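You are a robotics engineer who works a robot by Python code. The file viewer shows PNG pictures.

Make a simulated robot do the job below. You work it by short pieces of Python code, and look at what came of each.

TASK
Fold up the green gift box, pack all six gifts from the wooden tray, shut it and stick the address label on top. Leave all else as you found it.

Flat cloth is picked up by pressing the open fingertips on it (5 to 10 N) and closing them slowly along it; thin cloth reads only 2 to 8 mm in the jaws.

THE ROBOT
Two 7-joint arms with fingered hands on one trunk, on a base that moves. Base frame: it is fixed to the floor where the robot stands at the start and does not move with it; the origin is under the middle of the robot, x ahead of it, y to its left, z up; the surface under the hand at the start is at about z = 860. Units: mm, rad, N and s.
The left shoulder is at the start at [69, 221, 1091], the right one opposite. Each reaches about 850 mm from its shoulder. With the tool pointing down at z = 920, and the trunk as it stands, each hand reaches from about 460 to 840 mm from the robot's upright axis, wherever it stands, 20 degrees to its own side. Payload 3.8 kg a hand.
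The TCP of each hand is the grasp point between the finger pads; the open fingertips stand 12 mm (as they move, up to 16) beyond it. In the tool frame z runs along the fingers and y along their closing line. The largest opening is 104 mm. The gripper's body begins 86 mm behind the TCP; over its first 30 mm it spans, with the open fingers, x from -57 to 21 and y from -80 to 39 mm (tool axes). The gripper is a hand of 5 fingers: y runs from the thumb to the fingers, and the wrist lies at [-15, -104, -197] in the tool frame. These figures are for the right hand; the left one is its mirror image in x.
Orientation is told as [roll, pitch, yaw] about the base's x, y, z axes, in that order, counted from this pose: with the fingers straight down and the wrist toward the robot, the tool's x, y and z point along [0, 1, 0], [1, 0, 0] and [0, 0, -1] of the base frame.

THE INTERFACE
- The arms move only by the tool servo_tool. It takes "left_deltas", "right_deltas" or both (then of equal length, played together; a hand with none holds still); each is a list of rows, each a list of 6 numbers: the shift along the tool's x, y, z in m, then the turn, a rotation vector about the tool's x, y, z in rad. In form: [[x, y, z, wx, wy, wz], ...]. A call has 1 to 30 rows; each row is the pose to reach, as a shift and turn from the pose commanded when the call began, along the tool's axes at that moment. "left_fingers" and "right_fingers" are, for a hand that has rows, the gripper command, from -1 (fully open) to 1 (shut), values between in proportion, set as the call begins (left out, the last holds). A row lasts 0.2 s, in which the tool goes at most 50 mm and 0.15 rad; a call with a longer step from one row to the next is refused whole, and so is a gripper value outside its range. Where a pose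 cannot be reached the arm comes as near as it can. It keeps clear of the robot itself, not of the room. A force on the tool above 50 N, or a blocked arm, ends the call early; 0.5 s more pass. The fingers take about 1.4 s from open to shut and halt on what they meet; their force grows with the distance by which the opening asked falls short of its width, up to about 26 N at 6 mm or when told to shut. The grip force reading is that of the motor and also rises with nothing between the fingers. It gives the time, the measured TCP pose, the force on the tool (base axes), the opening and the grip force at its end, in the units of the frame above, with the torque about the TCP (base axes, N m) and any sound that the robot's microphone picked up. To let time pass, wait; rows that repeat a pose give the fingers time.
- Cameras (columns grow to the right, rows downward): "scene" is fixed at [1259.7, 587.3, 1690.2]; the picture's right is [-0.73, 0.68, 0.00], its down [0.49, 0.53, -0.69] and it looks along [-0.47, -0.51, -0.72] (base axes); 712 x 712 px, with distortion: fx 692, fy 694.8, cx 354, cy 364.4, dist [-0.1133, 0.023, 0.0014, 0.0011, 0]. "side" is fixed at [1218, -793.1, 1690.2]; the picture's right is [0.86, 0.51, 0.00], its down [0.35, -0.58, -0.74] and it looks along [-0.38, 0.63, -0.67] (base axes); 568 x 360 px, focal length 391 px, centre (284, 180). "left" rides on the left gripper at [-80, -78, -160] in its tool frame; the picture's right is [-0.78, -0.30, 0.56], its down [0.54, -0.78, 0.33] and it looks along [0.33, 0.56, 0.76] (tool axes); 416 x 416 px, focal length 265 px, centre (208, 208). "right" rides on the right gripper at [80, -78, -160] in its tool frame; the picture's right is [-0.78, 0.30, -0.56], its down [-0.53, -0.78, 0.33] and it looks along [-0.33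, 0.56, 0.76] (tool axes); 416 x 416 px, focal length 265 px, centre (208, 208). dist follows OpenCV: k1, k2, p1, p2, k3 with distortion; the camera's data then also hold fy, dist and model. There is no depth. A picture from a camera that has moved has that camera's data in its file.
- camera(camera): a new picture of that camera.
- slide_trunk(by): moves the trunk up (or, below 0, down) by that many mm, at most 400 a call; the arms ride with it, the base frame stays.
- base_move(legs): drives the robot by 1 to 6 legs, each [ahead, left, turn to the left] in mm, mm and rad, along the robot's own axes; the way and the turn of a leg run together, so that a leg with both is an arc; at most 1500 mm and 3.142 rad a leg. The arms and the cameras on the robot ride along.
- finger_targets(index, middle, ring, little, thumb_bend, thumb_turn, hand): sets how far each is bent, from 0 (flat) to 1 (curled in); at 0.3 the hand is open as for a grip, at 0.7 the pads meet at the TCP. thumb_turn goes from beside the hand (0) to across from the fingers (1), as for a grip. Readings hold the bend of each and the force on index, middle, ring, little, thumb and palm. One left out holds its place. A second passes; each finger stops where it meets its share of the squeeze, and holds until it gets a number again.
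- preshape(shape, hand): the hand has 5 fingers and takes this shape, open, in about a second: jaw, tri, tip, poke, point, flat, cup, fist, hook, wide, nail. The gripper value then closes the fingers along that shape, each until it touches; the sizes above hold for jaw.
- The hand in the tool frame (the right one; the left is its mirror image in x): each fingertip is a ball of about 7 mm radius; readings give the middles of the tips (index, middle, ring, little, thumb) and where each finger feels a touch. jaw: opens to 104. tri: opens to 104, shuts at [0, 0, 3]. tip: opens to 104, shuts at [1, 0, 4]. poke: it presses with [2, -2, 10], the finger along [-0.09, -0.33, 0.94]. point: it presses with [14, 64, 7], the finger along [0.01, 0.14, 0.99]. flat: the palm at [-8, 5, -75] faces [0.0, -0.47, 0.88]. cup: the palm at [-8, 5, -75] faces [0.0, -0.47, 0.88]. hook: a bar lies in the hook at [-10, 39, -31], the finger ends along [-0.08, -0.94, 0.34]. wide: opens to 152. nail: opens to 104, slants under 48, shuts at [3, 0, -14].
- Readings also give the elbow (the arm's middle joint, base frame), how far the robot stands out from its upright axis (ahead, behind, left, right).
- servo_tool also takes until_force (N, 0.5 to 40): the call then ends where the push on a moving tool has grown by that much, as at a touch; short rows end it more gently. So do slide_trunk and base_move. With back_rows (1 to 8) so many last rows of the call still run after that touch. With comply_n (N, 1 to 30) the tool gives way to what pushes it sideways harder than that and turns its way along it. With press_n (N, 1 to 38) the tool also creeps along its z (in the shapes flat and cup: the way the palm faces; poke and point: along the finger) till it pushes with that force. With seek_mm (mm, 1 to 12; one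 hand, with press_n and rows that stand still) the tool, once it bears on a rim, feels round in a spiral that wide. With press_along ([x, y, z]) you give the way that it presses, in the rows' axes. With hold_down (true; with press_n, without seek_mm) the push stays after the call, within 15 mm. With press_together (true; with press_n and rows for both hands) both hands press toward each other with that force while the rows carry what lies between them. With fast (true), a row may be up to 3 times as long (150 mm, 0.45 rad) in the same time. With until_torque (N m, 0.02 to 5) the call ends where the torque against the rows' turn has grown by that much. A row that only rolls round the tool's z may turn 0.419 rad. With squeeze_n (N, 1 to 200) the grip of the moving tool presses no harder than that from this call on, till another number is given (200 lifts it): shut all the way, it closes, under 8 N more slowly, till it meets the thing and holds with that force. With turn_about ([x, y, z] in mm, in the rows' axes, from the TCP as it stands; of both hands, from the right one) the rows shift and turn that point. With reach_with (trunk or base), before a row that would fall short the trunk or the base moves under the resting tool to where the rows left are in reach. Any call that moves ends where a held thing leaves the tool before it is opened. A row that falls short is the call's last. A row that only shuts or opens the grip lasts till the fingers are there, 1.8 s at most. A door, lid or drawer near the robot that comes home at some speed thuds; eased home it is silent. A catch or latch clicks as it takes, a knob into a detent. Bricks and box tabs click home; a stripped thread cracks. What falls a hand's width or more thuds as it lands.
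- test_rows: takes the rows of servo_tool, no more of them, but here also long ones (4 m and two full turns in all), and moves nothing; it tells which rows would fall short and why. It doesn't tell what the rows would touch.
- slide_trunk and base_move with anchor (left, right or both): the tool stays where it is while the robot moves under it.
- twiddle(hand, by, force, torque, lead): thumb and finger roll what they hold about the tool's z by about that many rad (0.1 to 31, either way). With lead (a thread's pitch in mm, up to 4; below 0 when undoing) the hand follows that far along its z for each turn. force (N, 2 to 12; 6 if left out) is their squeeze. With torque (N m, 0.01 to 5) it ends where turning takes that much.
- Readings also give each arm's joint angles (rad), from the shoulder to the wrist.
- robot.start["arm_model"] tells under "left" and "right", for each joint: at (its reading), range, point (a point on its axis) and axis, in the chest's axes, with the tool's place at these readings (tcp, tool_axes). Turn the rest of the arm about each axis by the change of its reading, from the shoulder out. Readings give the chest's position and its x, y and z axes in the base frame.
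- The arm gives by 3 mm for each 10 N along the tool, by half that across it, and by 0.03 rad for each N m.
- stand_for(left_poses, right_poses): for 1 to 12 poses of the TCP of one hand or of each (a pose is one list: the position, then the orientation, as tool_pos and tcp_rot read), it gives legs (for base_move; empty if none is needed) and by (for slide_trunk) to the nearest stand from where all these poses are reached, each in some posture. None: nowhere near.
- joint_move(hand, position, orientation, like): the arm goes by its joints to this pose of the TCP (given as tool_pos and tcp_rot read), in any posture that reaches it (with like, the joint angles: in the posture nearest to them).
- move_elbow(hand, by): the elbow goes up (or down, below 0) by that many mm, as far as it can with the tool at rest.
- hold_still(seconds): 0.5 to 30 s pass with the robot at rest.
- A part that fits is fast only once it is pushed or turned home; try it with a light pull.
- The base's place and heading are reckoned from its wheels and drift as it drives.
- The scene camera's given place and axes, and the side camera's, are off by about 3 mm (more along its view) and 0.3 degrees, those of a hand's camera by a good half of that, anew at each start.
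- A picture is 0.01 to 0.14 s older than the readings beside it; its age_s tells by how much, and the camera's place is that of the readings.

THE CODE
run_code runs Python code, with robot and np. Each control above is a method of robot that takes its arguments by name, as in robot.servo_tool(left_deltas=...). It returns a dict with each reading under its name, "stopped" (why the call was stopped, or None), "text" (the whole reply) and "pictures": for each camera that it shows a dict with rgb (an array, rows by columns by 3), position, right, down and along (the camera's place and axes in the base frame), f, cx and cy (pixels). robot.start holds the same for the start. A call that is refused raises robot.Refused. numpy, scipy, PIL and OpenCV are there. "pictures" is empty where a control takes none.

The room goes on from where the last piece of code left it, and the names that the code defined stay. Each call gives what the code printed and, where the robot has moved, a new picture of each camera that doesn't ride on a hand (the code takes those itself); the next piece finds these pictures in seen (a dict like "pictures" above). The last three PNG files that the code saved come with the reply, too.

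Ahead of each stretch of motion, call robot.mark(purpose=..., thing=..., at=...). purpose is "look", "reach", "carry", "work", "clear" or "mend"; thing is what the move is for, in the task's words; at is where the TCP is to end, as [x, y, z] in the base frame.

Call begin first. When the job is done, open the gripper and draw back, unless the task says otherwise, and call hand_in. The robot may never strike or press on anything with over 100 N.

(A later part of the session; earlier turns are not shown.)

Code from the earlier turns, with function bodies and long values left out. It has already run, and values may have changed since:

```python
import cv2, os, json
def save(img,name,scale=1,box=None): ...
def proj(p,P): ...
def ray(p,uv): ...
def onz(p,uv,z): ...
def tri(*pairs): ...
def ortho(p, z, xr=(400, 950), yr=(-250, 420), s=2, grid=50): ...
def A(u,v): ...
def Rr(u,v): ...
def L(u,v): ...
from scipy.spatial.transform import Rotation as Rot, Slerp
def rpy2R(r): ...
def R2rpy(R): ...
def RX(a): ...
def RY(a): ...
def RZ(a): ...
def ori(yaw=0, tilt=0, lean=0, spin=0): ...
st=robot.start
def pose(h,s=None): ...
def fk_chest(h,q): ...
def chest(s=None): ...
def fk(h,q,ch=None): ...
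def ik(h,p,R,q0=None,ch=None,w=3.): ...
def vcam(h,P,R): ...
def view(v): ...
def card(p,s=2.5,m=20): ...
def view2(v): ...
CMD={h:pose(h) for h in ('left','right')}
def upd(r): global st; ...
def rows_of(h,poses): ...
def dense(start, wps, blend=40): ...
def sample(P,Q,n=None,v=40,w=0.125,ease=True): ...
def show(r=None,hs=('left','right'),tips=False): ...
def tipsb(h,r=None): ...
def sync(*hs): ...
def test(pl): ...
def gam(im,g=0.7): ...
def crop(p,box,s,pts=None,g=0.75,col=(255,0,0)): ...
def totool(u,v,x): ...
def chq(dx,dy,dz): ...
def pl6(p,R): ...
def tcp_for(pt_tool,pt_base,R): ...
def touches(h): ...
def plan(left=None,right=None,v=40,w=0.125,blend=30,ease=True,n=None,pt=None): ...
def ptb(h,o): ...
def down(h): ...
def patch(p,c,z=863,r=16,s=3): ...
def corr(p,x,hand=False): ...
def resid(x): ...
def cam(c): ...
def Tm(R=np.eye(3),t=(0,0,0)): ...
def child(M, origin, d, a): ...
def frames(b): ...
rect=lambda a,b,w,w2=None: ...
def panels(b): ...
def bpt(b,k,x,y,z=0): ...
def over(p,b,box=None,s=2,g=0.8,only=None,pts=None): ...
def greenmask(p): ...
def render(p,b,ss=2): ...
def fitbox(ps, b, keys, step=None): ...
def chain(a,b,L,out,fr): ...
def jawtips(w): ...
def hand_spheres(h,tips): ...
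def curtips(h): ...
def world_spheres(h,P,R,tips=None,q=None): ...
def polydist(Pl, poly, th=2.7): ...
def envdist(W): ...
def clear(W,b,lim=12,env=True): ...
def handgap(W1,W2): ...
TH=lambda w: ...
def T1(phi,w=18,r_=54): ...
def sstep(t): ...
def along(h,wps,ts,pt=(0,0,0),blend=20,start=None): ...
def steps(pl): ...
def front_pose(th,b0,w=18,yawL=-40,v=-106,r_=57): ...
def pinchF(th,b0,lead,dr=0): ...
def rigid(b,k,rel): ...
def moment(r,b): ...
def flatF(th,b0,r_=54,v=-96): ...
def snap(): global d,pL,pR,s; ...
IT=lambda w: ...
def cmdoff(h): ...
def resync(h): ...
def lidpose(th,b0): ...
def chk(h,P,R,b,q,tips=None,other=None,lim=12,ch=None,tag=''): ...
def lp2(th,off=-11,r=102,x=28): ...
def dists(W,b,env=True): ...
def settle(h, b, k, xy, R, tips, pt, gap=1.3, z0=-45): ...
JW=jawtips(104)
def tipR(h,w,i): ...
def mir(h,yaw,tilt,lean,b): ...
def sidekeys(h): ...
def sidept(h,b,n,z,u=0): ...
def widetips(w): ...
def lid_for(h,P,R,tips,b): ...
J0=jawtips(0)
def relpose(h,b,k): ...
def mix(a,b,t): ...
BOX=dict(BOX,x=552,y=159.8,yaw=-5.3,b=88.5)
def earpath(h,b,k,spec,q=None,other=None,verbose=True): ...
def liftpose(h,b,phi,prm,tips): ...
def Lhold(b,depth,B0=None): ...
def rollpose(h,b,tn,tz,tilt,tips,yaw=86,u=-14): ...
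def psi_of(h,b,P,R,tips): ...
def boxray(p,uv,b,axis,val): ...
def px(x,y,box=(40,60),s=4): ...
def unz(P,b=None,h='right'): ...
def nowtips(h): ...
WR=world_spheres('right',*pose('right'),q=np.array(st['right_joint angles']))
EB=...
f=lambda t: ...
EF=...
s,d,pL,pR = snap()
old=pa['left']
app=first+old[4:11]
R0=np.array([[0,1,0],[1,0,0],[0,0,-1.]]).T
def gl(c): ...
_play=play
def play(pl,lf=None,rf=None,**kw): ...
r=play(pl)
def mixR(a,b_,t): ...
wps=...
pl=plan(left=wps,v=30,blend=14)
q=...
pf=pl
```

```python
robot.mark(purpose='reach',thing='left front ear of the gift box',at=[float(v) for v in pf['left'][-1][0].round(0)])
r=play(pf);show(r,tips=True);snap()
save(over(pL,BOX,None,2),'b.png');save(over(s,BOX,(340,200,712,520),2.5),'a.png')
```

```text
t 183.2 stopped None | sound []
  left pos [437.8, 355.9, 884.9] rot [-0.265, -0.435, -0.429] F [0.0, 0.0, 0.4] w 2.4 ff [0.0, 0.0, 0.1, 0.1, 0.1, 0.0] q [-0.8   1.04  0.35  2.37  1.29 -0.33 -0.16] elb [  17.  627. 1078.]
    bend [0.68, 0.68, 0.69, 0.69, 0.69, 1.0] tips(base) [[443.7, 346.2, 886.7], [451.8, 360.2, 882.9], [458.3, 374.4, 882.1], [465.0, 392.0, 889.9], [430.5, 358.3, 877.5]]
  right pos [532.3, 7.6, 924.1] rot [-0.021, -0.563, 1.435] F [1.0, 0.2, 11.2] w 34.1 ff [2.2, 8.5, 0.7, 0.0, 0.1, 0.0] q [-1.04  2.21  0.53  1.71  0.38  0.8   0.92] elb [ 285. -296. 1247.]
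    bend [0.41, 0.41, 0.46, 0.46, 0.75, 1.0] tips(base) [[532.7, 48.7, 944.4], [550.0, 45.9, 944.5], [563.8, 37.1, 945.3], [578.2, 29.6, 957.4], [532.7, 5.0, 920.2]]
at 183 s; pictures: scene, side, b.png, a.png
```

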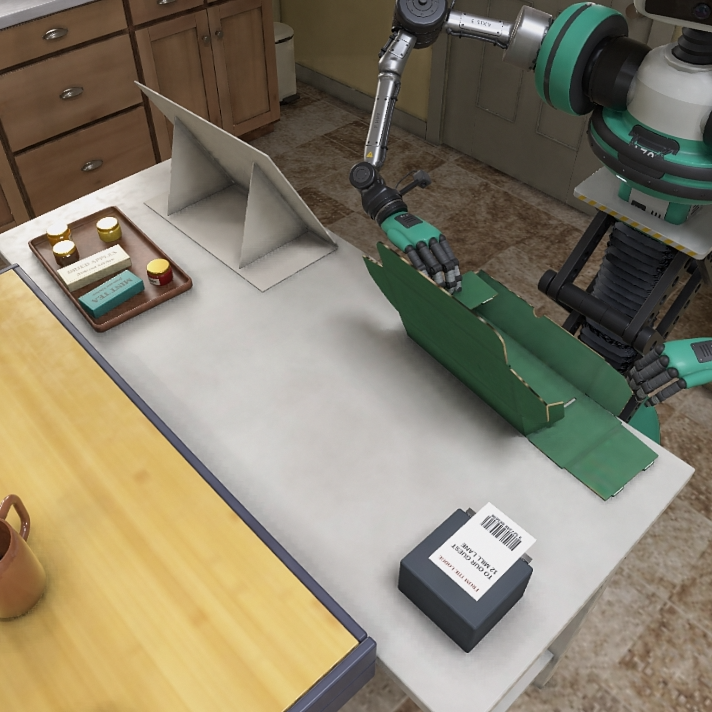

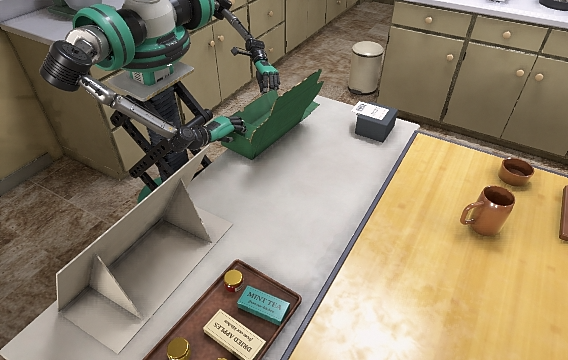

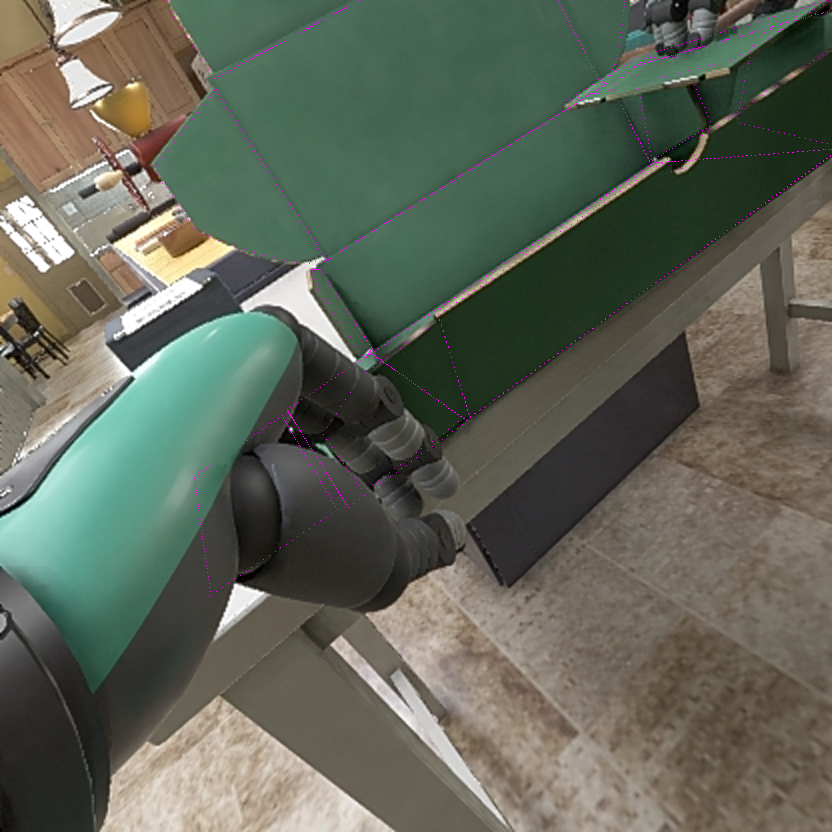

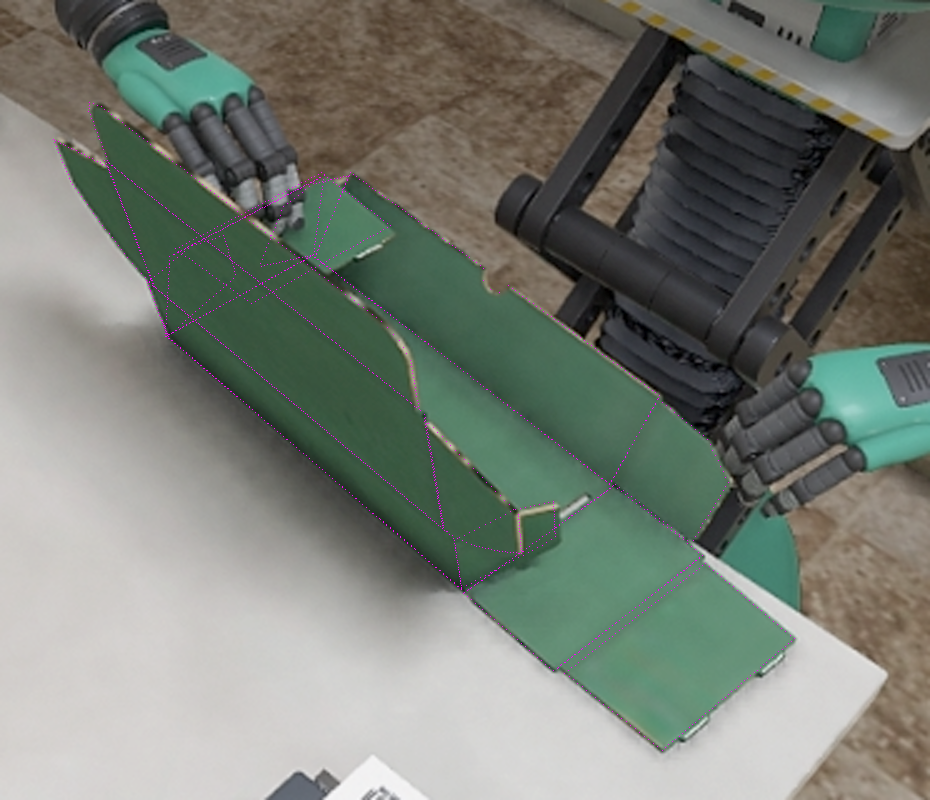

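```python
pl=plan(left=EF,v=16,blend=10);pl['left'].append(pl['left'][-1]);steps(pl);print(len(pl['left']))
robot.mark(purpose='work',thing='left front ear of the gift box (fold in)',at=[float(v) for v in EF[-1][0].round(0)])
r=play(pl);show(r,tips=True);snap()
BOX['fl']=141
save(over(pL,BOX,None,2),'b.png');save(over(s,BOX,(340,200,712,520),2.5),'a.png')
```

```text
left max step 15.8 0.041
13
t 186.3 stopped None | sound []
  left pos [524.3, 271.6, 904.8] rot [-0.178, -0.236, -0.675] F [0.4, 1.1, 0.0] w 2.4 ff [0.2, 0.0, 0.0, 0.1, 0.4, 0.0] q [ 0.36  0.94 -0.48  2.12  1.11 -0.87  0.06] elb [ 183.  599. 1021.]
    bend [0.69, 0.68, 0.69, 0.69, 0.69, 1.0] tips(base) [[525.9, 260.3, 904.1], [538.6, 273.3, 901.5], [547.9, 285.8, 902.0], [559.3, 299.9, 911.5], [517.5, 275.6, 899.7]]
  right pos [532.6, 7.6, 924.2] rot [-0.021, -0.563, 1.435] F [1.0, -1.2, 11.6] w 34.7 ff [0.4, 10.6, 0.7, 0.0, 0.0, 0.0] q [-1.05  2.21  0.53  1.7   0.38  0.8   0.92] elb [ 290. -293. 1245.]
    bend [0.41, 0.41, 0.47, 0.46, 0.75, 1.0] tips(base) [[533.0, 48.7, 944.5], [550.3, 45.9, 944.6], [569.0, 34.7, 945.6], [578.5, 29.6, 957.5], [533.0, 5.0, 920.3]]
at 186 s; pictures: scene, side, b.png, a.png
```

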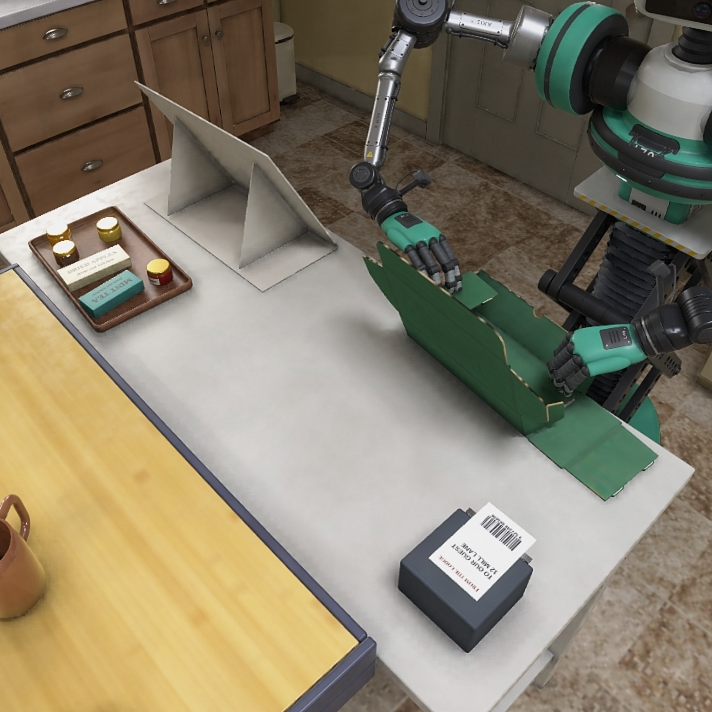

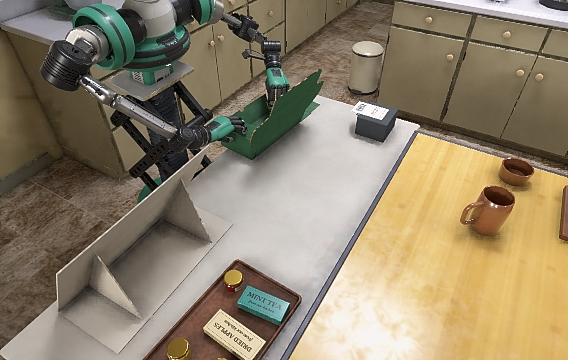

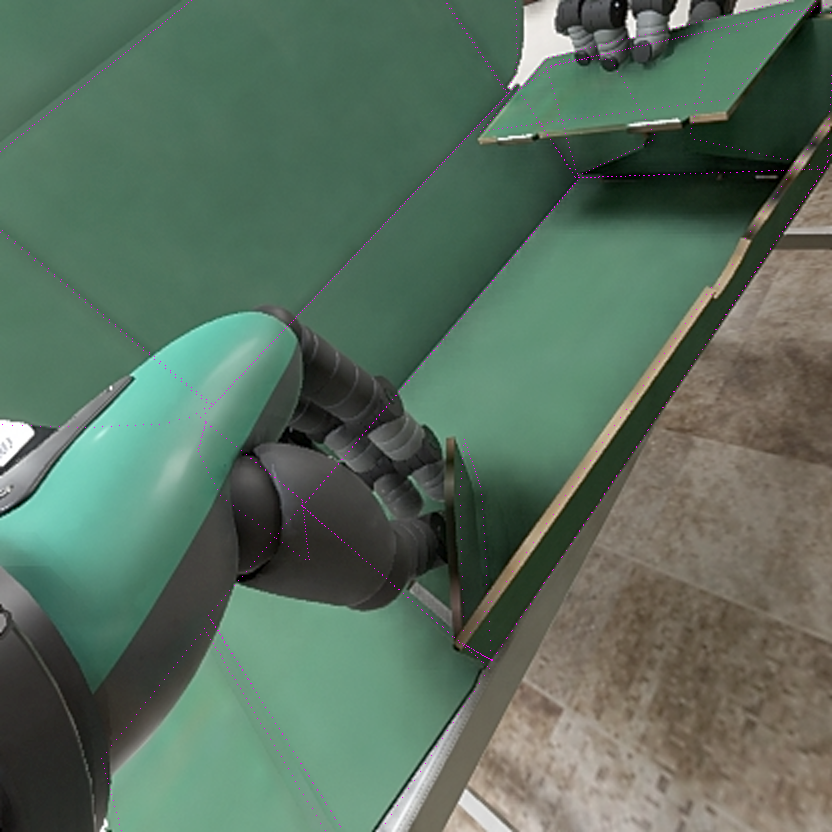

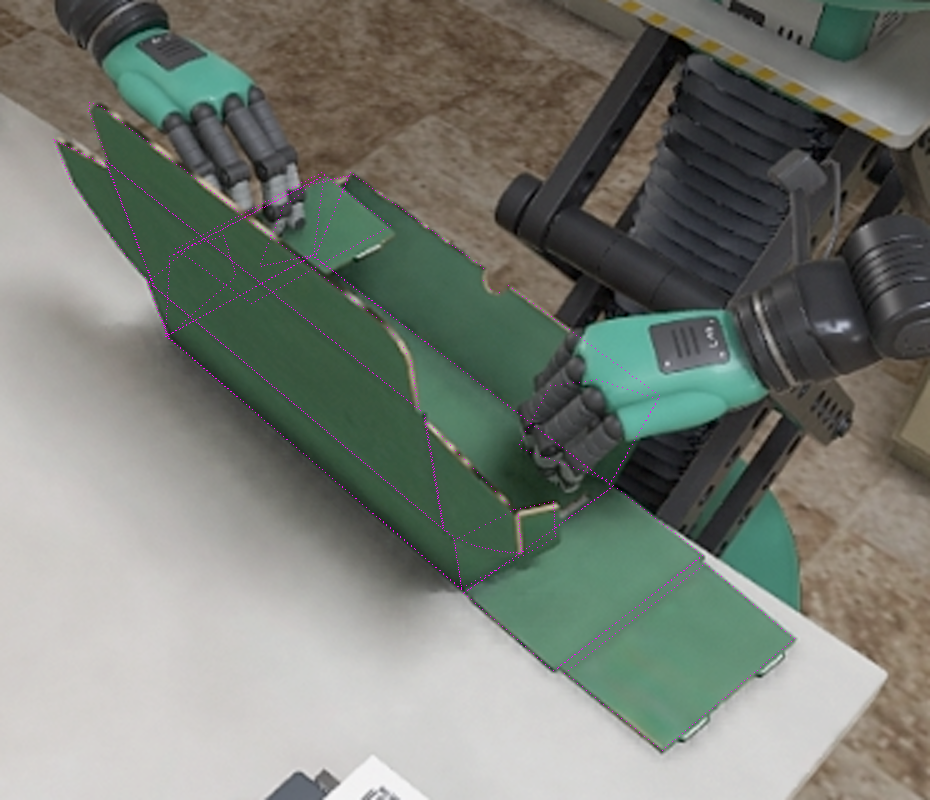

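```python
ims=[over(pL,dict(BOX,fl=a),(190,190,290,350),4,only=['fl','front']) for a in (130,134,138)]
save(np.hstack(ims),'a.png')
T00=np.array([[12,104,-22],[-10,108,-18],[-31,103,-22],[-52,83,-38],[3,-100,-25.]])
def spanpose(b,v,h=48,lean=-74,yaw=0,u=0,tilt=0):
    R=ori(b['yaw']+yaw,tilt,lean);return tcp_for([0,0,-18],bpt(b,'base',u,v,h),R),R
B1=dict(BOX,fl=74,bl=73);B2=dict(B1,f=90,b=90)
q0=np.array(st['left_joint angles']);WR=world_spheres('right',*pose('right'))
for lean in (-66,-74,-82):
    print('lean',lean)
    q=chk('left',*spanpose(B1,185,lean=lean),B1,q0,JW,WR,lim=25,tag='stand jaw')
    q=chk('left',*spanpose(B1,185,lean=lean),B1,q,T00,WR,lim=25,tag='stand 0')
    q=chk('left',*spanpose(B1,120,lean=lean),B1,q,T00,WR,lim=25,tag='in 0')
    q=chk('left',*spanpose(B1,120,lean=lean),B2,q,widetips(144),WR,lim=25,tag='closed')
```

```text
lean -66
stand jaw [568. 326. 904.] ik 0.0 0.0 m 0.79 [ 0.16  0.68 -0.1   1.69  1.75 -0.91  0.14] gap 267 | lit-ol:4 lit-il:6 lit-sl:6 lit-table:6 idx-bl:8 ring-ol:10 ring-table:12 thumb-fl:12 palm-il:15
stand 0 [568. 326. 904.] ik 0.0 0.0 m 0.79 [ 0.16  0.68 -0.1   1.69  1.75 -0.91  0.14] gap 296 | lit-il:5 lit-table:5 lit-sl:11 lit-ol:13 palm-il:15 palm-table:18 ring-table:18 ring-ol:22 ring-il:23
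in 0 [562. 262. 904.] ik 0.0 0.0 m 0.69 [ 0.18  0.63 -0.22  1.79  1.59 -0.8   0.28] gap 235 | idx-bl:-8 mid-bl:-8 thumb-fl:-7 thumb-front:-7 mid-back:-6 idx-back:-5 idx-lid:-4 idx-wl:-3 ring-bl:2
closed [562. 262. 904.] ik 0.0 0.0 m 0.69 [ 0.18  0.63 -0.22  1.79  1.59 -0.8   0.28] gap 220 | thumb-fl:-9 thumb-front:-9 idx-bl:-8 idx-back:-7 mid-back:0 idx-lid:1 ring-back:1 idx-wl:2 mid-bl:2
lean -74
stand jaw [568. 325. 906.] ik 0.0 0.0 m 0.87 [ 0.15  0.59 -0.05  1.62  1.84 -0.97  0.07] gap 266 | lit-ol:1 lit-sl:2 lit-il:3 lit-table:4 palm-il:5 idx-bl:7 palm-table:8 ring-ol:11 thumb-fl:11
stand 0 [568. 325. 906.] ik 0.0 0.0 m 0.87 [ 0.15  0.59 -0.05  1.62  1.84 -0.97  0.07] gap 297 | lit-il:0 lit-table:0 lit-sl:3 palm-il:5 lit-ol:7 palm-table:8 ring-table:16 ring-il:18 ring-ol:18
in 0 [562. 261. 906.] ik 0.0 0.0 m 0.76 [ 0.15  0.54 -0.16  1.72  1.72 -0.84  0.18] gap 237 | idx-bl:-9 mid-bl:-8 thumb-front:-7 idx-back:-6 mid-back:-6 thumb-fl:-4 idx-lid:-3 idx-wl:-2 lit-ol:-2
closed [562. 261. 906.] ik 0.0 0.0 m 0.76 [ 0.15  0.54 -0.16  1.72  1.72 -0.84  0.18] gap 220 | idx-bl:-9 thumb-fl:-9 idx-back:-7 thumb-front:-7 mid-back:0 ring-back:0 ring-bl:0 mid-bl:2 idx-lid:3
lean -82
stand jaw [568. 325. 908.] ik 0.0 0.0 m 0.88 [ 0.16  0.51 -0.01  1.54  1.93 -1.03  0.02] gap 266 | palm-il:-4 lit-il:-1 lit-ol:-1 lit-sl:-1 palm-table:-1 lit-table:1 idx-bl:7 thumb-fl:10 mid-bl:11
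stand 0 [568. 325. 908.] ik 0.0 0.0 m 0.88 [ 0.16  0.51 -0.01  1.54  1.93 -1.03  0.02] gap 299 | lit-il:-6 lit-table:-5 palm-il:-4 lit-sl:-3 lit-ol:-1 palm-table:-1 ring-ol:13 ring-il:14 ring-sl:14
in 0 [562. 260. 908.] ik 0.0 0.0 m 0.82 [ 0.13  0.45 -0.1   1.65  1.82 -0.9   0.09] gap 239 | idx-bl:-9 lit-ol:-7 mid-back:-7 mid-bl:-7 idx-back:-6 thumb-front:-6 lit-table:-5 palm-ol:-4 ring-bl:-3
closed [562. 260. 908.] ik 0.0 0.0 m 0.82 [ 0.13  0.45 -0.1   1.65  1.82 -0.9   0.09] gap 220 | thumb-fl:-9 idx-bl:-8 idx-back:-7 thumb-front:-7 palm-ol:-4 ring-bl:-2 lit-bl:-1 lit-ol:-1 palm-table:-1
at 186 s; pictures: a.png
```

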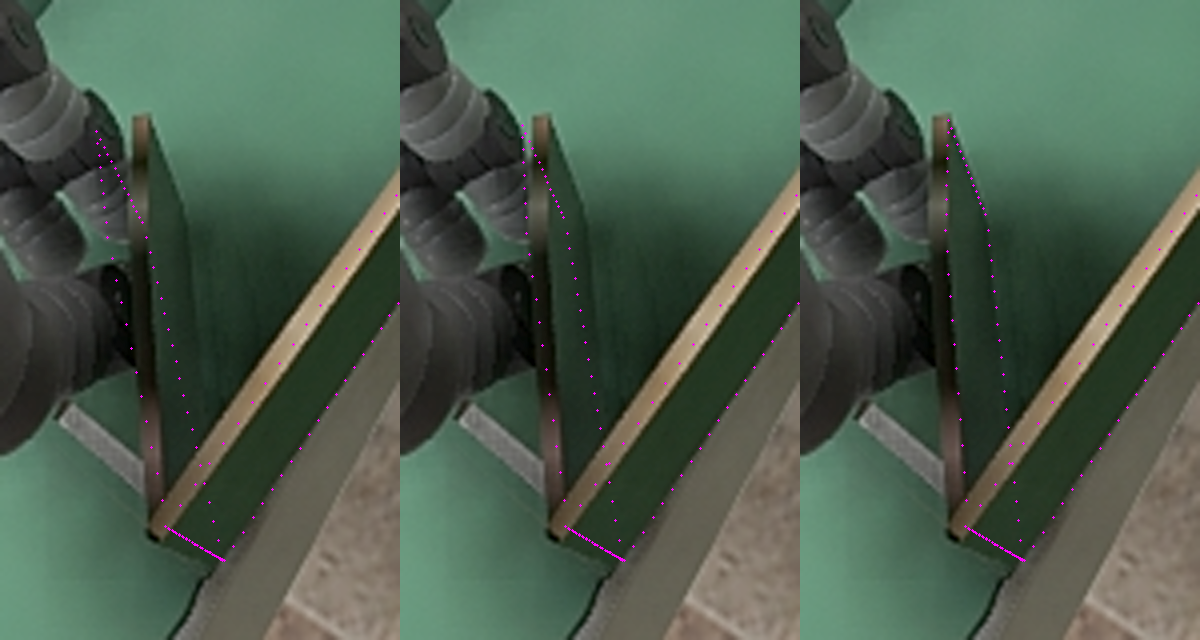

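```python
def simopen(h,rows,b,w0,w1,rate=74,lim=14,other=None,bfun=None,tipf=jawtips,sub=1):
    q=np.array(st[h+'_joint angles']);seq=[CMD[h]]+rows
    for i in range(1,len(seq)):
        w=w0+np.sign(w1-w0)*min(abs(w1-w0),rate*.2*i)
        q=chk(h,*seq[i],bfun(i) if bfun else b,q,tipf(w),other,lim=lim,tag=f'{i} w{w:.0f}')
    return q
B1=dict(BOX,fl=73,bl=73)
PS,RS=spanpose(B1,190,h=54,lean=-66)
Pc,Rc=CMD['left']
wps=[(EF[5][0]+[2,4,2],mixR(Rc,RS,.06)),(np.array([540,335,912.]),mixR(Rc,RS,.3)),(np.array([556,356,916.]),mixR(Rc,RS,.62)),(PS+[-2,14,3],mixR(Rc,RS,.92)),(PS,RS)]
pl=plan(left=wps,v=26,w=0.12,blend=12);steps(pl)
simopen('left',pl['left'],B1,3,104,other=WR)
ps=pl
```

```text
left max step 20.6 0.112
1 w18 [528. 280. 904.] ik 0.0 0.0 m 0.38 [ 0.35  0.96 -0.46  2.1   1.16 -0.85  0.03] gap 199 | thumb-fl:-7 lit-bl:10
2 w33 [534. 300. 906.] ik 0.0 0.0 m 0.43 [ 0.33  0.99 -0.41  2.06  1.28 -0.83 -0.03] gap 217 | thumb-fl:-5 lit-bl:0 ring-bl:5
3 w47 [537. 316. 909.] ik 0.0 0.0 m 0.48 [ 0.28  1.   -0.34  2.    1.42 -0.82 -0.07] gap 233 | ring-bl:-3 mid-bl:5 thumb-fl:13
4 w62 [539. 332. 911.] ik 0.0 0.0 m 0.53 [ 0.24  1.01 -0.28  1.95  1.54 -0.82 -0.1 ] gap 248 | mid-bl:-1 idx-bl:13 ring-bl:13
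5 w77 [544. 340. 913.] ik 0.0 0.0 m 0.59 [ 0.22  0.99 -0.24  1.9   1.63 -0.84 -0.1 ] gap 256 | idx-bl:4 mid-bl:7
6 w92 [549. 347. 914.] ik 0.0 0.0 m 0.64 [ 0.22  0.96 -0.22  1.84  1.71 -0.85 -0.1 ] gap 264 | idx-bl:2
7 w104 [554. 354. 916.] ik 0.0 0.0 m 0.69 [ 0.21  0.94 -0.2   1.79  1.77 -0.87 -0.08] gap 274 | idx-bl:13
8 w104 [558. 353. 915.] ik 0.0 0.0 m 0.73 [ 0.21  0.91 -0.19  1.75  1.82 -0.87 -0.05] gap 278 | 
9 w104 [562. 350. 914.] ik 0.0 0.0 m 0.76 [ 0.2   0.88 -0.19  1.72  1.85 -0.86 -0.  ] gap 279 | 
10 w104 [566. 346. 913.] ik 0.0 0.0 m 0.78 [ 0.2   0.85 -0.19  1.7   1.89 -0.85  0.04] gap 280 | 
11 w104 [568. 337. 911.] ik 0.0 0.0 m 0.79 [ 0.19  0.83 -0.2   1.69  1.89 -0.82  0.09] gap 274 | lit-il:13 lit-ol:13 lit-sl:13
12 w104 [568. 331. 910.] ik 0.0 0.0 m 0.79 [ 0.19  0.82 -0.21  1.69  1.9  -0.81  0.11] gap 270 | lit-ol:10 lit-sl:10 idx-bl:12 lit-il:12 lit-table:12
at 186 s; pictures: none, as the robot has not moved
```

```python
pts=[(527,288,907),(530,316,913),(533,342,920),(538,358,924),(545,366,924),(552,367,922),(558,363,919),(563,355,916),(566,345,913),(567.5,336,911),tuple(PS)]
ts=[.04,.12,.23,.35,.47,.59,.71,.82,.92,.98,1]
ps={'left':[(np.array(p,float),mixR(Rc,RS,t)) for p,t in zip(pts,ts)]};steps(ps)
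simopen('left',ps['left'],B1,3,104,other=WR)
```

```text
left max step 28.8 0.13
1 w18 [527. 288. 907.] ik 0.0 0.0 m 0.39 [ 0.33  0.98 -0.43  2.1   1.21 -0.84  0.01] gap 207 | thumb-fl:-10 lit-bl:8 ring-fl:13
2 w33 [530. 316. 913.] ik 0.0 0.0 m 0.43 [ 0.27  1.03 -0.34  2.05  1.38 -0.82 -0.06] gap 233 | mid-fl:5 ring-bl:8 thumb-fl:10 idx-fl:12 ring-fl:14
3 w47 [533. 342. 920.] ik 0.0 0.0 m 0.49 [ 0.2   1.05 -0.23  1.99  1.56 -0.83 -0.12] gap 258 | idx-fl:9
4 w62 [538. 358. 924.] ik 0.0 0.0 m 0.56 [ 0.17  1.04 -0.18  1.92  1.68 -0.86 -0.14] gap 274 | 
5 w77 [545. 366. 924.] ik 0.0 0.0 m 0.64 [ 0.18  1.   -0.16  1.85  1.76 -0.88 -0.13] gap 282 | 
6 w92 [552. 367. 922.] ik 0.0 0.0 m 0.7 [ 0.19  0.96 -0.16  1.79  1.81 -0.89 -0.1 ] gap 287 | 
7 w104 [558. 363. 919.] ik 0.0 0.0 m 0.74 [ 0.19  0.92 -0.17  1.74  1.85 -0.89 -0.05] gap 287 | 
8 w104 [563. 355. 916.] ik 0.0 0.0 m 0.77 [ 0.2   0.88 -0.18  1.71  1.88 -0.87  0.  ] gap 285 | 
9 w104 [566. 345. 913.] ik 0.0 0.0 m 0.79 [ 0.19  0.85 -0.19  1.7   1.9  -0.84  0.06] gap 280 | 
10 w104 [568. 336. 911.] ik 0.0 0.0 m 0.79 [ 0.19  0.83 -0.2   1.69  1.9  -0.82  0.09] gap 274 | lit-il:12 lit-ol:12 lit-sl:12
11 w104 [568. 331. 910.] ik 0.0 0.0 m 0.79 [ 0.19  0.82 -0.21  1.69  1.9  -0.81  0.11] gap 270 | lit-ol:10 lit-sl:10 idx-bl:12 lit-il:12 lit-table:12
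at 186 s; pictures: none, as the robot has not moved
```

```python
BOX.update(fl=73,bl=73)
robot.mark(purpose='reach',thing='front and back walls of the gift box (to hold them upright)',at=[float(v) for v in PS.round(0)])
r=play(ps,lf=-1);show(r)
if not r['stopped']:
    r=upd(robot.finger_targets(hand='left',index=0,middle=0,ring=0,little=0,thumb_bend=0,thumb_turn=1));show(r,tips=True);print(r['left_fingertips'])
snap()
save(over(pL,BOX,None,2),'b.png');save(over(s,BOX,(412,260,712,560),3),'a.png')
```

```text
t 189.0 stopped None | sound []
  left pos [566.0, 332.4, 910.0] rot [-1.152, 0.002, -0.099] F [0.7, 0.1, 0.0] w 96.9 ff [0.0, 0.1, 0.0, 0.0, 0.1, 0.0] q [ 0.2   0.85 -0.24  1.69  1.93 -0.79  0.09] elb [158. 587. 998.]
  right pos [532.6, 7.4, 923.9] rot [-0.019, -0.563, 1.433] F [0.9, 0.7, 10.8] w 33.3 ff [2.7, 7.7, 1.0, 0.0, 0.0, 0.0] q [-1.05  2.21  0.53  1.7   0.38  0.8   0.92] elb [ 287. -294. 1247.]
t 190.7 stopped None | sound []
  left pos [566.3, 332.5, 910.3] rot [-1.15, 0.0, -0.099] F [0.2, -0.3, -0.5] w 129.6 ff [0.0, 0.0, 0.0, 0.0, 0.0, 0.0] q [ 0.2   0.85 -0.24  1.69  1.93 -0.79  0.09] elb [156. 585. 993.]
    bend [0.24, 0.07, 0.0, 0.21, 0.0, 0.97] tips(base) [[631.6, 322.1, 918.1], [665.1, 338.7, 905.8], [667.3, 357.9, 889.9], [633.2, 366.8, 875.2], [488.1, 346.3, 915.3]]
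  right pos [532.5, 7.5, 923.9] rot [-0.019, -0.563, 1.435] F [1.4, 1.6, 11.1] w 33.3 ff [3.2, 8.1, 0.0, 0.0, 0.0, 0.0] q [-1.05  2.21  0.53  1.7   0.38  0.8   0.92] elb [ 287. -294. 1247.]
    bend [0.41, 0.41, 0.47, 0.46, 0.75, 1.0] tips(base) [[531.9, 47.1, 943.5], [549.6, 45.2, 945.2], [562.0, 35.6, 946.6], [578.5, 29.5, 957.1], [532.9, 4.9, 920.0]]
[[-8.7, 66.0, 0.4], [10.6, 97.7, -12.7], [33.0, 98.0, -23.9], [48.7, 63.2, -22.8], [-2.1, -79.2, -7.5]]
at 191 s; pictures: scene, side, b.png, a.png
```

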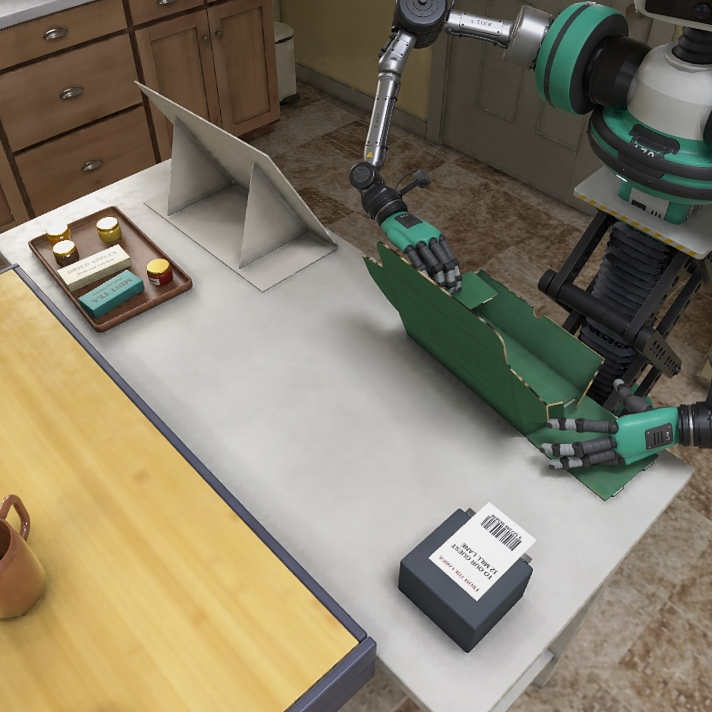

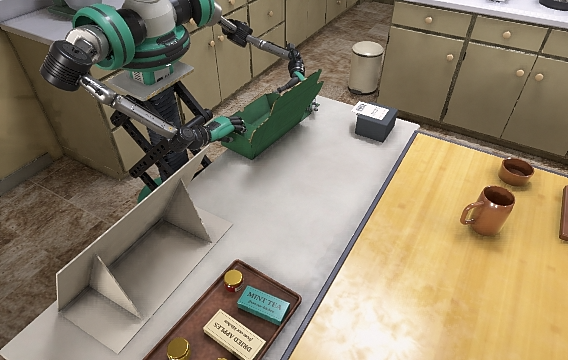

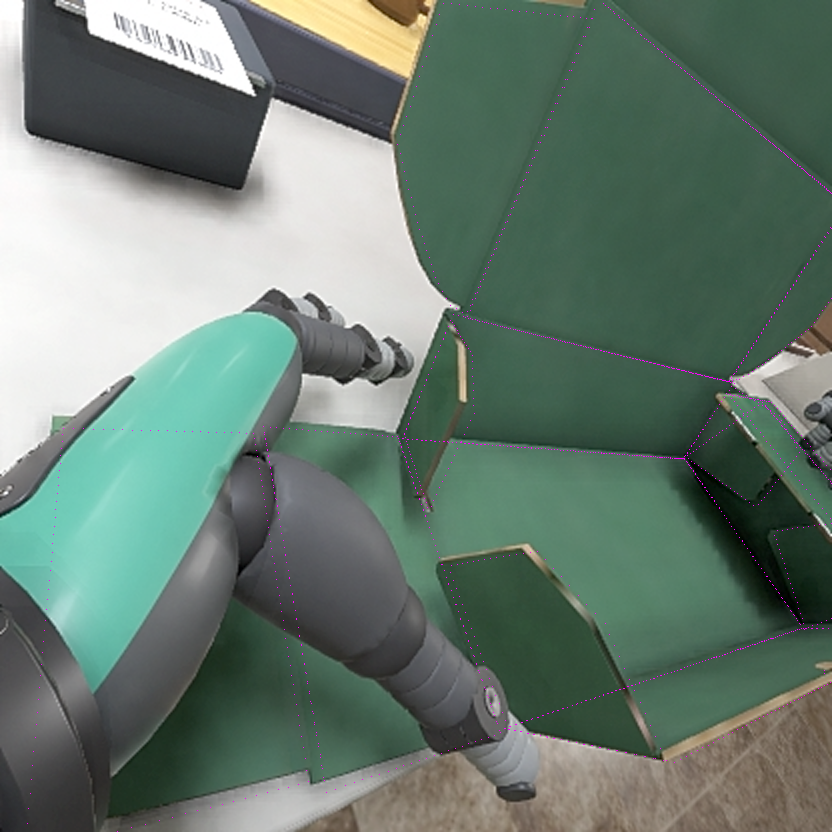

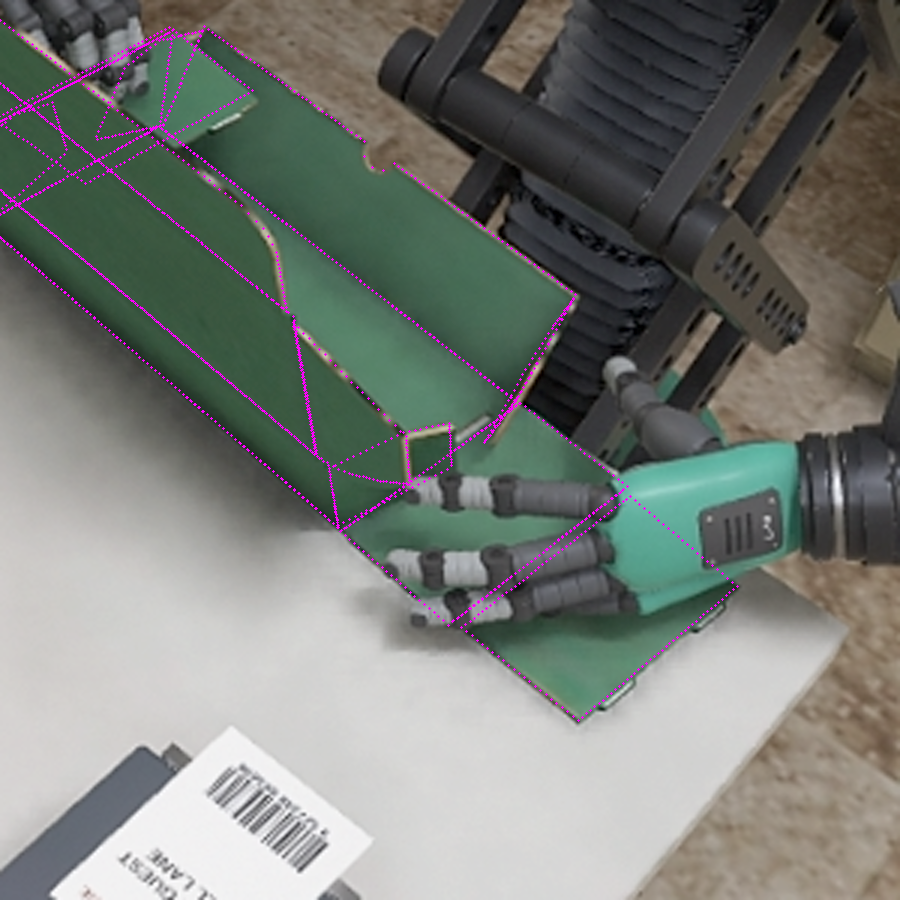

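```python
print(r['text'])
T=nowtips('left');P,R=CMD['left'];print(((T-P)@R).round(1))
snap();save(over(pL,None,None,2),'b.png')
```

```text
t: 190.7
left_tool_pos: [566.3, 332.5, 910.3]
left_tcp_rot: [-1.15, 0.0, -0.099]
left_ft_force: [0.2, -0.3, -0.5]
left_mean force: [0.22, -0.22, -0.1]
left_ft_torque: [0.0, 0.01, -0.01]
left_grip_width: 129.6
left_grip_force: 0.1
left_shape: fingers
left_bend: [0.24, 0.07, 0.0, 0.21, 0.0, 0.97]
left_finger forces: [0.0, 0.0, 0.0, 0.0, 0.0, 0.0]
left_fingertips: [[-8.7, 66.0, 0.4], [10.6, 97.7, -12.7], [33.0, 98.0, -23.9], [48.7, 63.2, -22.8], [-2.1, -79.2, -7.5]]
left_joint angles: [0.201, 0.846, -0.236, 1.691, 1.934, -0.791, 0.094]
left_elbow: [156.3, 584.7, 992.8]
right_tool_pos: [532.5, 7.5, 923.9]
right_tcp_rot: [-0.019, -0.563, 1.435]
right_ft_force: [1.4, 1.6, 11.1]
right_mean force: [0.76, 0.84, 11.45]
right_ft_torque: [0.48, -0.13, -0.04]
right_grip_width: 33.3
right_grip_force: 5.6
right_shape: fingers
right_bend: [0.41, 0.41, 0.47, 0.46, 0.75, 1.0]
right_finger forces: [3.2, 8.1, 0.0, 0.0, 0.0, 0.0]
right_fingertips: [[6.0, 43.6, 4.2], [-11.8, 44.9, 3.4], [-25.5, 39.0, -1.7], [-42.8, 41.4, -12.3], [-0.7, -4.2, 2.0]]
right_touch: [[7.7, 41.1, 7.9], [-10.4, 44.9, 10.9], -, -, -]
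right_joint angles: [-1.049, 2.21, 0.531, 1.705, 0.384, 0.803, 0.918]
right_elbow: [286.8, -294.4, 1246.8]
trunk travel left (down, up): [-266.0, 191.0]
robot x, y, heading: [73.3, 150.9, -0.005]
stands out: [607.0, 374.0, 510.0, 524.0]
chest position: [68.6, 152.7, 1193.0]
chest axes: [[0.9953, -0.0033, -0.0968], [0.0033, 1.0, -0.0003], [0.0968, -0.0001, 0.9953]]
[[ -8.9  65.3  -0.5]
 [ 11.2  97.5 -13.6]
 [ 32.6  97.7 -24.9]
 [ 48.7  62.  -24. ]
 [ -2.8 -79.4  -9.2]]
at 191 s; pictures: scene, side, b.png
```

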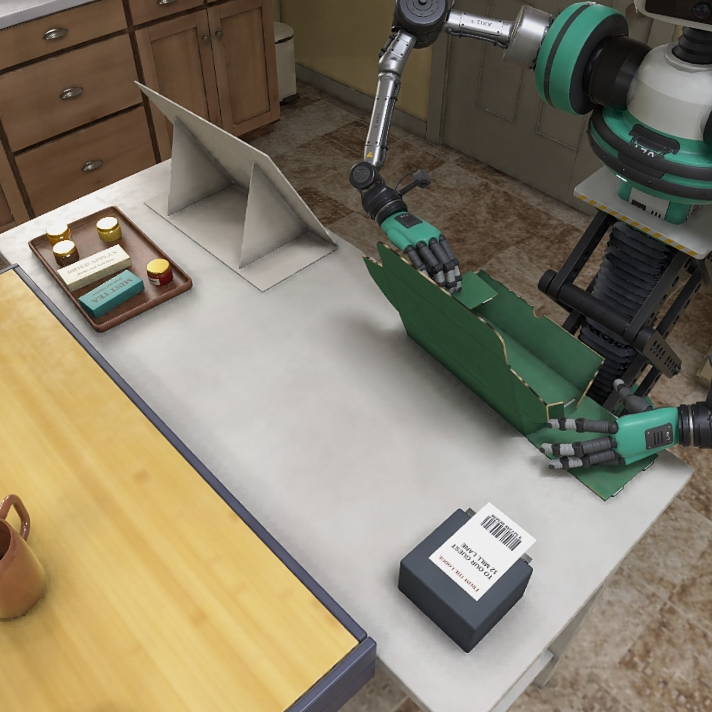

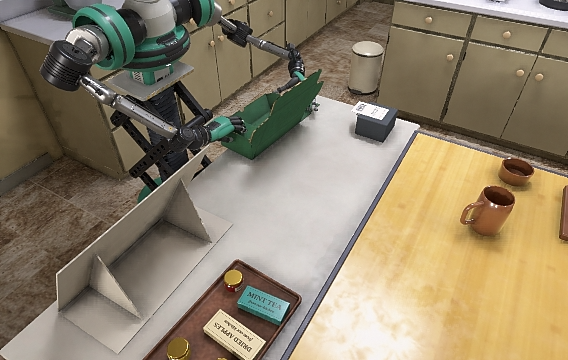

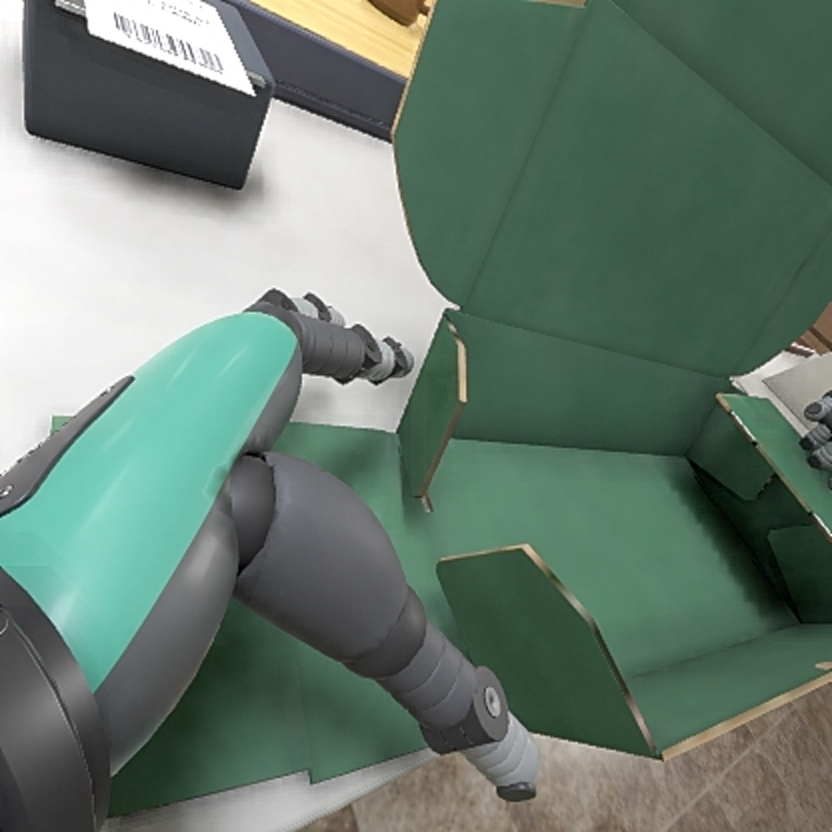

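```python
robot.mark(purpose='reach',thing='front and back walls of the gift box (to hold them upright)',at=[float(v) for v in PS.round(0)])
r=upd(robot.preshape(shape='wide',hand='left'));show(r,tips=True);print(r['left_fingertips'],r['left_grip_width'])
snap()
def handover(p,h,box,s_,tips=None):
    W=world_spheres(h,*pose(h),tips);im=crop(p,box,s_)
    for w in W[W[:,4]<6]:
        uv=proj(p,w[None,:3])[0];dist=(w[:3]-np.array(p['position']))@np.array(p['along'])
        if not np.isnan(uv).any() and dist>30: cv2.circle(im,(int((uv[0]-box[0]+.5)*s_),int((uv[1]-box[1]+.5)*s_)),int(w[3]*p['f']/dist*s_),(255,0,255),1)
    return im
save(handover(pL,'left',(0,0,416,416),2),'b.png');save(handover(s,'left',(512,340,712,500),5),'a.png')
```

```text
t 191.6 stopped None | sound []
  left pos [566.4, 332.5, 910.3] rot [-1.15, 0.0, -0.099] F [-0.2, 0.2, -0.1] w 149.9 ff [0.1, 0.1, 0.1, 0.1, 0.0, 0.1] q [ 0.2   0.85 -0.24  1.69  1.93 -0.79  0.09] elb [156. 585. 993.]
    bend [0.13, 0.14, 0.11, 0.06, 0.0, 1.0] tips(base) [[651.2, 334.8, 920.5], [654.2, 340.8, 905.3], [653.8, 350.9, 891.5], [644.1, 372.3, 882.4], [483.4, 355.0, 916.4]]
  right pos [532.7, 7.6, 924.0] rot [-0.021, -0.563, 1.435] F [1.8, 0.9, 11.6] w 33.3 ff [1.9, 8.0, 1.5, 0.0, 0.1, 0.0] q [-1.05  2.21  0.53  1.7   0.38  0.8   0.92] elb [ 287. -294. 1247.]
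    bend [0.42, 0.41, 0.45, 0.46, 0.75, 1.0] tips(base) [[530.9, 47.7, 944.4], [548.6, 45.5, 946.2], [562.0, 37.5, 944.5], [578.6, 29.6, 957.3], [533.1, 5.0, 920.1]]
[[-4.9, 84.2, -13.9], [11.5, 86.6, -13.4], [28.2, 85.2, -16.9], [44.8, 73.4, -31.8], [0.2, -84.8, -15.5]] 149.9
at 192 s; pictures: scene, side, b.png, a.png
```

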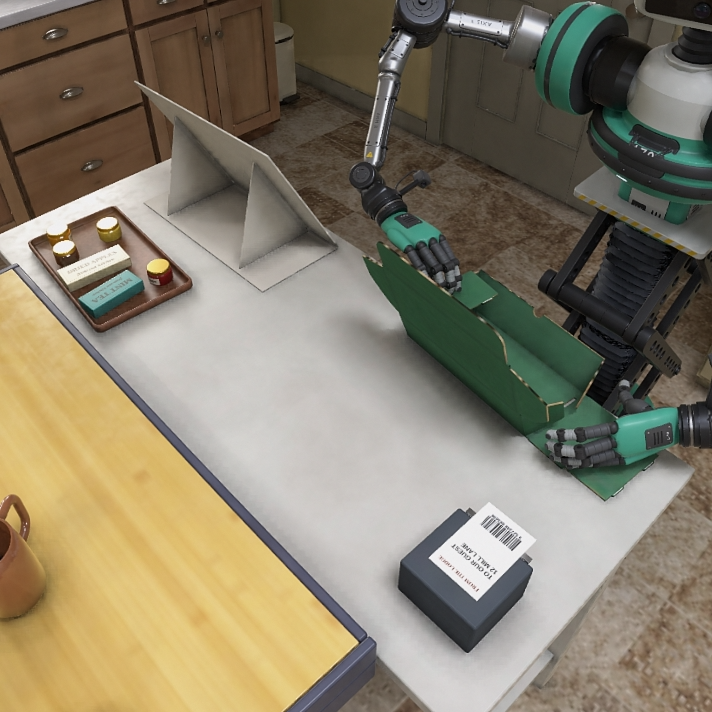

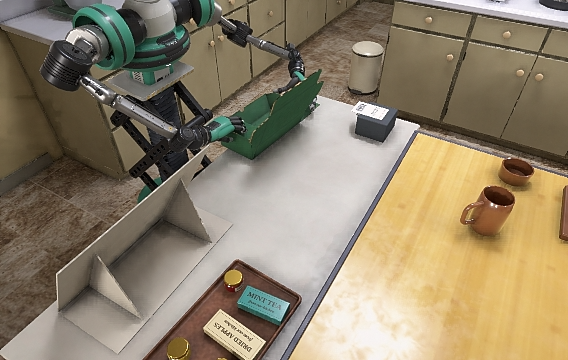

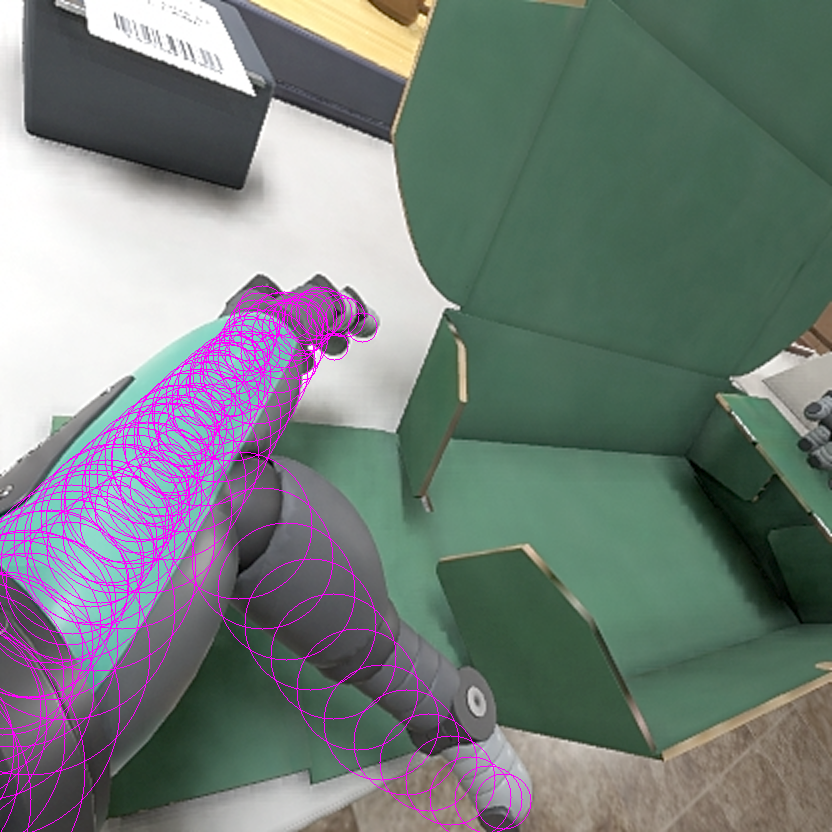

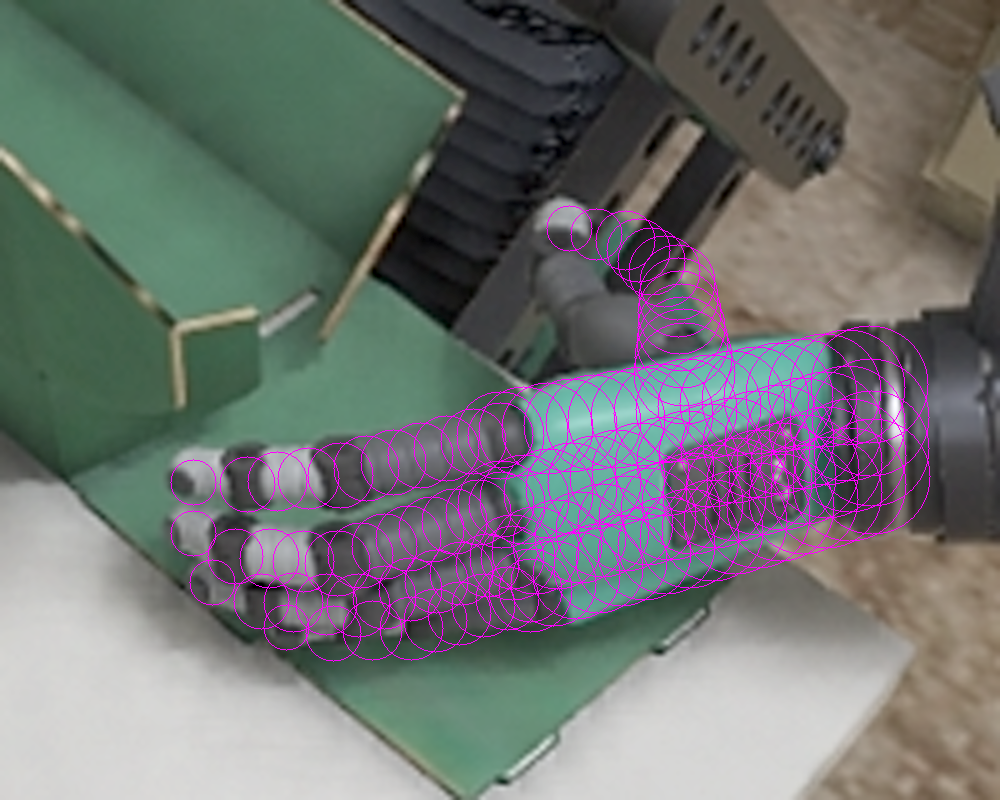

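```python
def grid(p,box,s_,step=10,g=.75):
    im=crop(p,box,s_,g=g)
    for x in range((box[0]//step+1)*step,box[2],step):
        X=int((x-box[0]+.5)*s_);cv2.line(im,(X,0),(X,8),(255,255,0),1);cv2.putText(im,str(x),(X-12,20),0,.38,(255,255,0),1)
        for y in range((box[1]//step+1)*step,box[3],step):cv2.circle(im,(X,int((y-box[1]+.5)*s_)),1,(255,255,0),-1)
    for y in range((box[1]//step+1)*step,box[3],step):
        Y=int((y-box[1]+.5)*s_);cv2.putText(im,str(y),(2,Y+4),0,.38,(255,255,0),1)
    return im
save(grid(s,(600,370,670,430),12),'a.png');save(grid(pL,(100,210,290,416),4),'b.png')
P,R=pose('left')
def toolray(p,uv,x):
    o,dv=ray(p,uv);o=R.T@(o-P);dv=R.T@dv;return (o+dv*(x-o[0])/dv[0]).round(1)
for nm_,uv in (('tip',(249,400)),('IP',(226,358)),('MCP',(178,318)),('CMC',(128,255))):
    print(nm_,[toolray(pL,uv,x).tolist() for x in (0,-5,-10)])
```

```text
tip [[0.0, -84.3, -17.9], [-5.0, -83.8, -27.0], [-10.0, -83.4, -36.0]]
IP [[0.0, -64.5, -27.4], [-5.0, -65.3, -35.9], [-10.0, -66.1, -44.3]]
MCP [[0.0, -45.0, -58.2], [-5.0, -47.0, -64.7], [-10.0, -49.1, -71.2]]
CMC [[0.0, -17.7, -83.1], [-5.0, -21.4, -88.0], [-10.0, -25.2, -92.9]]
at 192 s; pictures: a.png, b.png
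```

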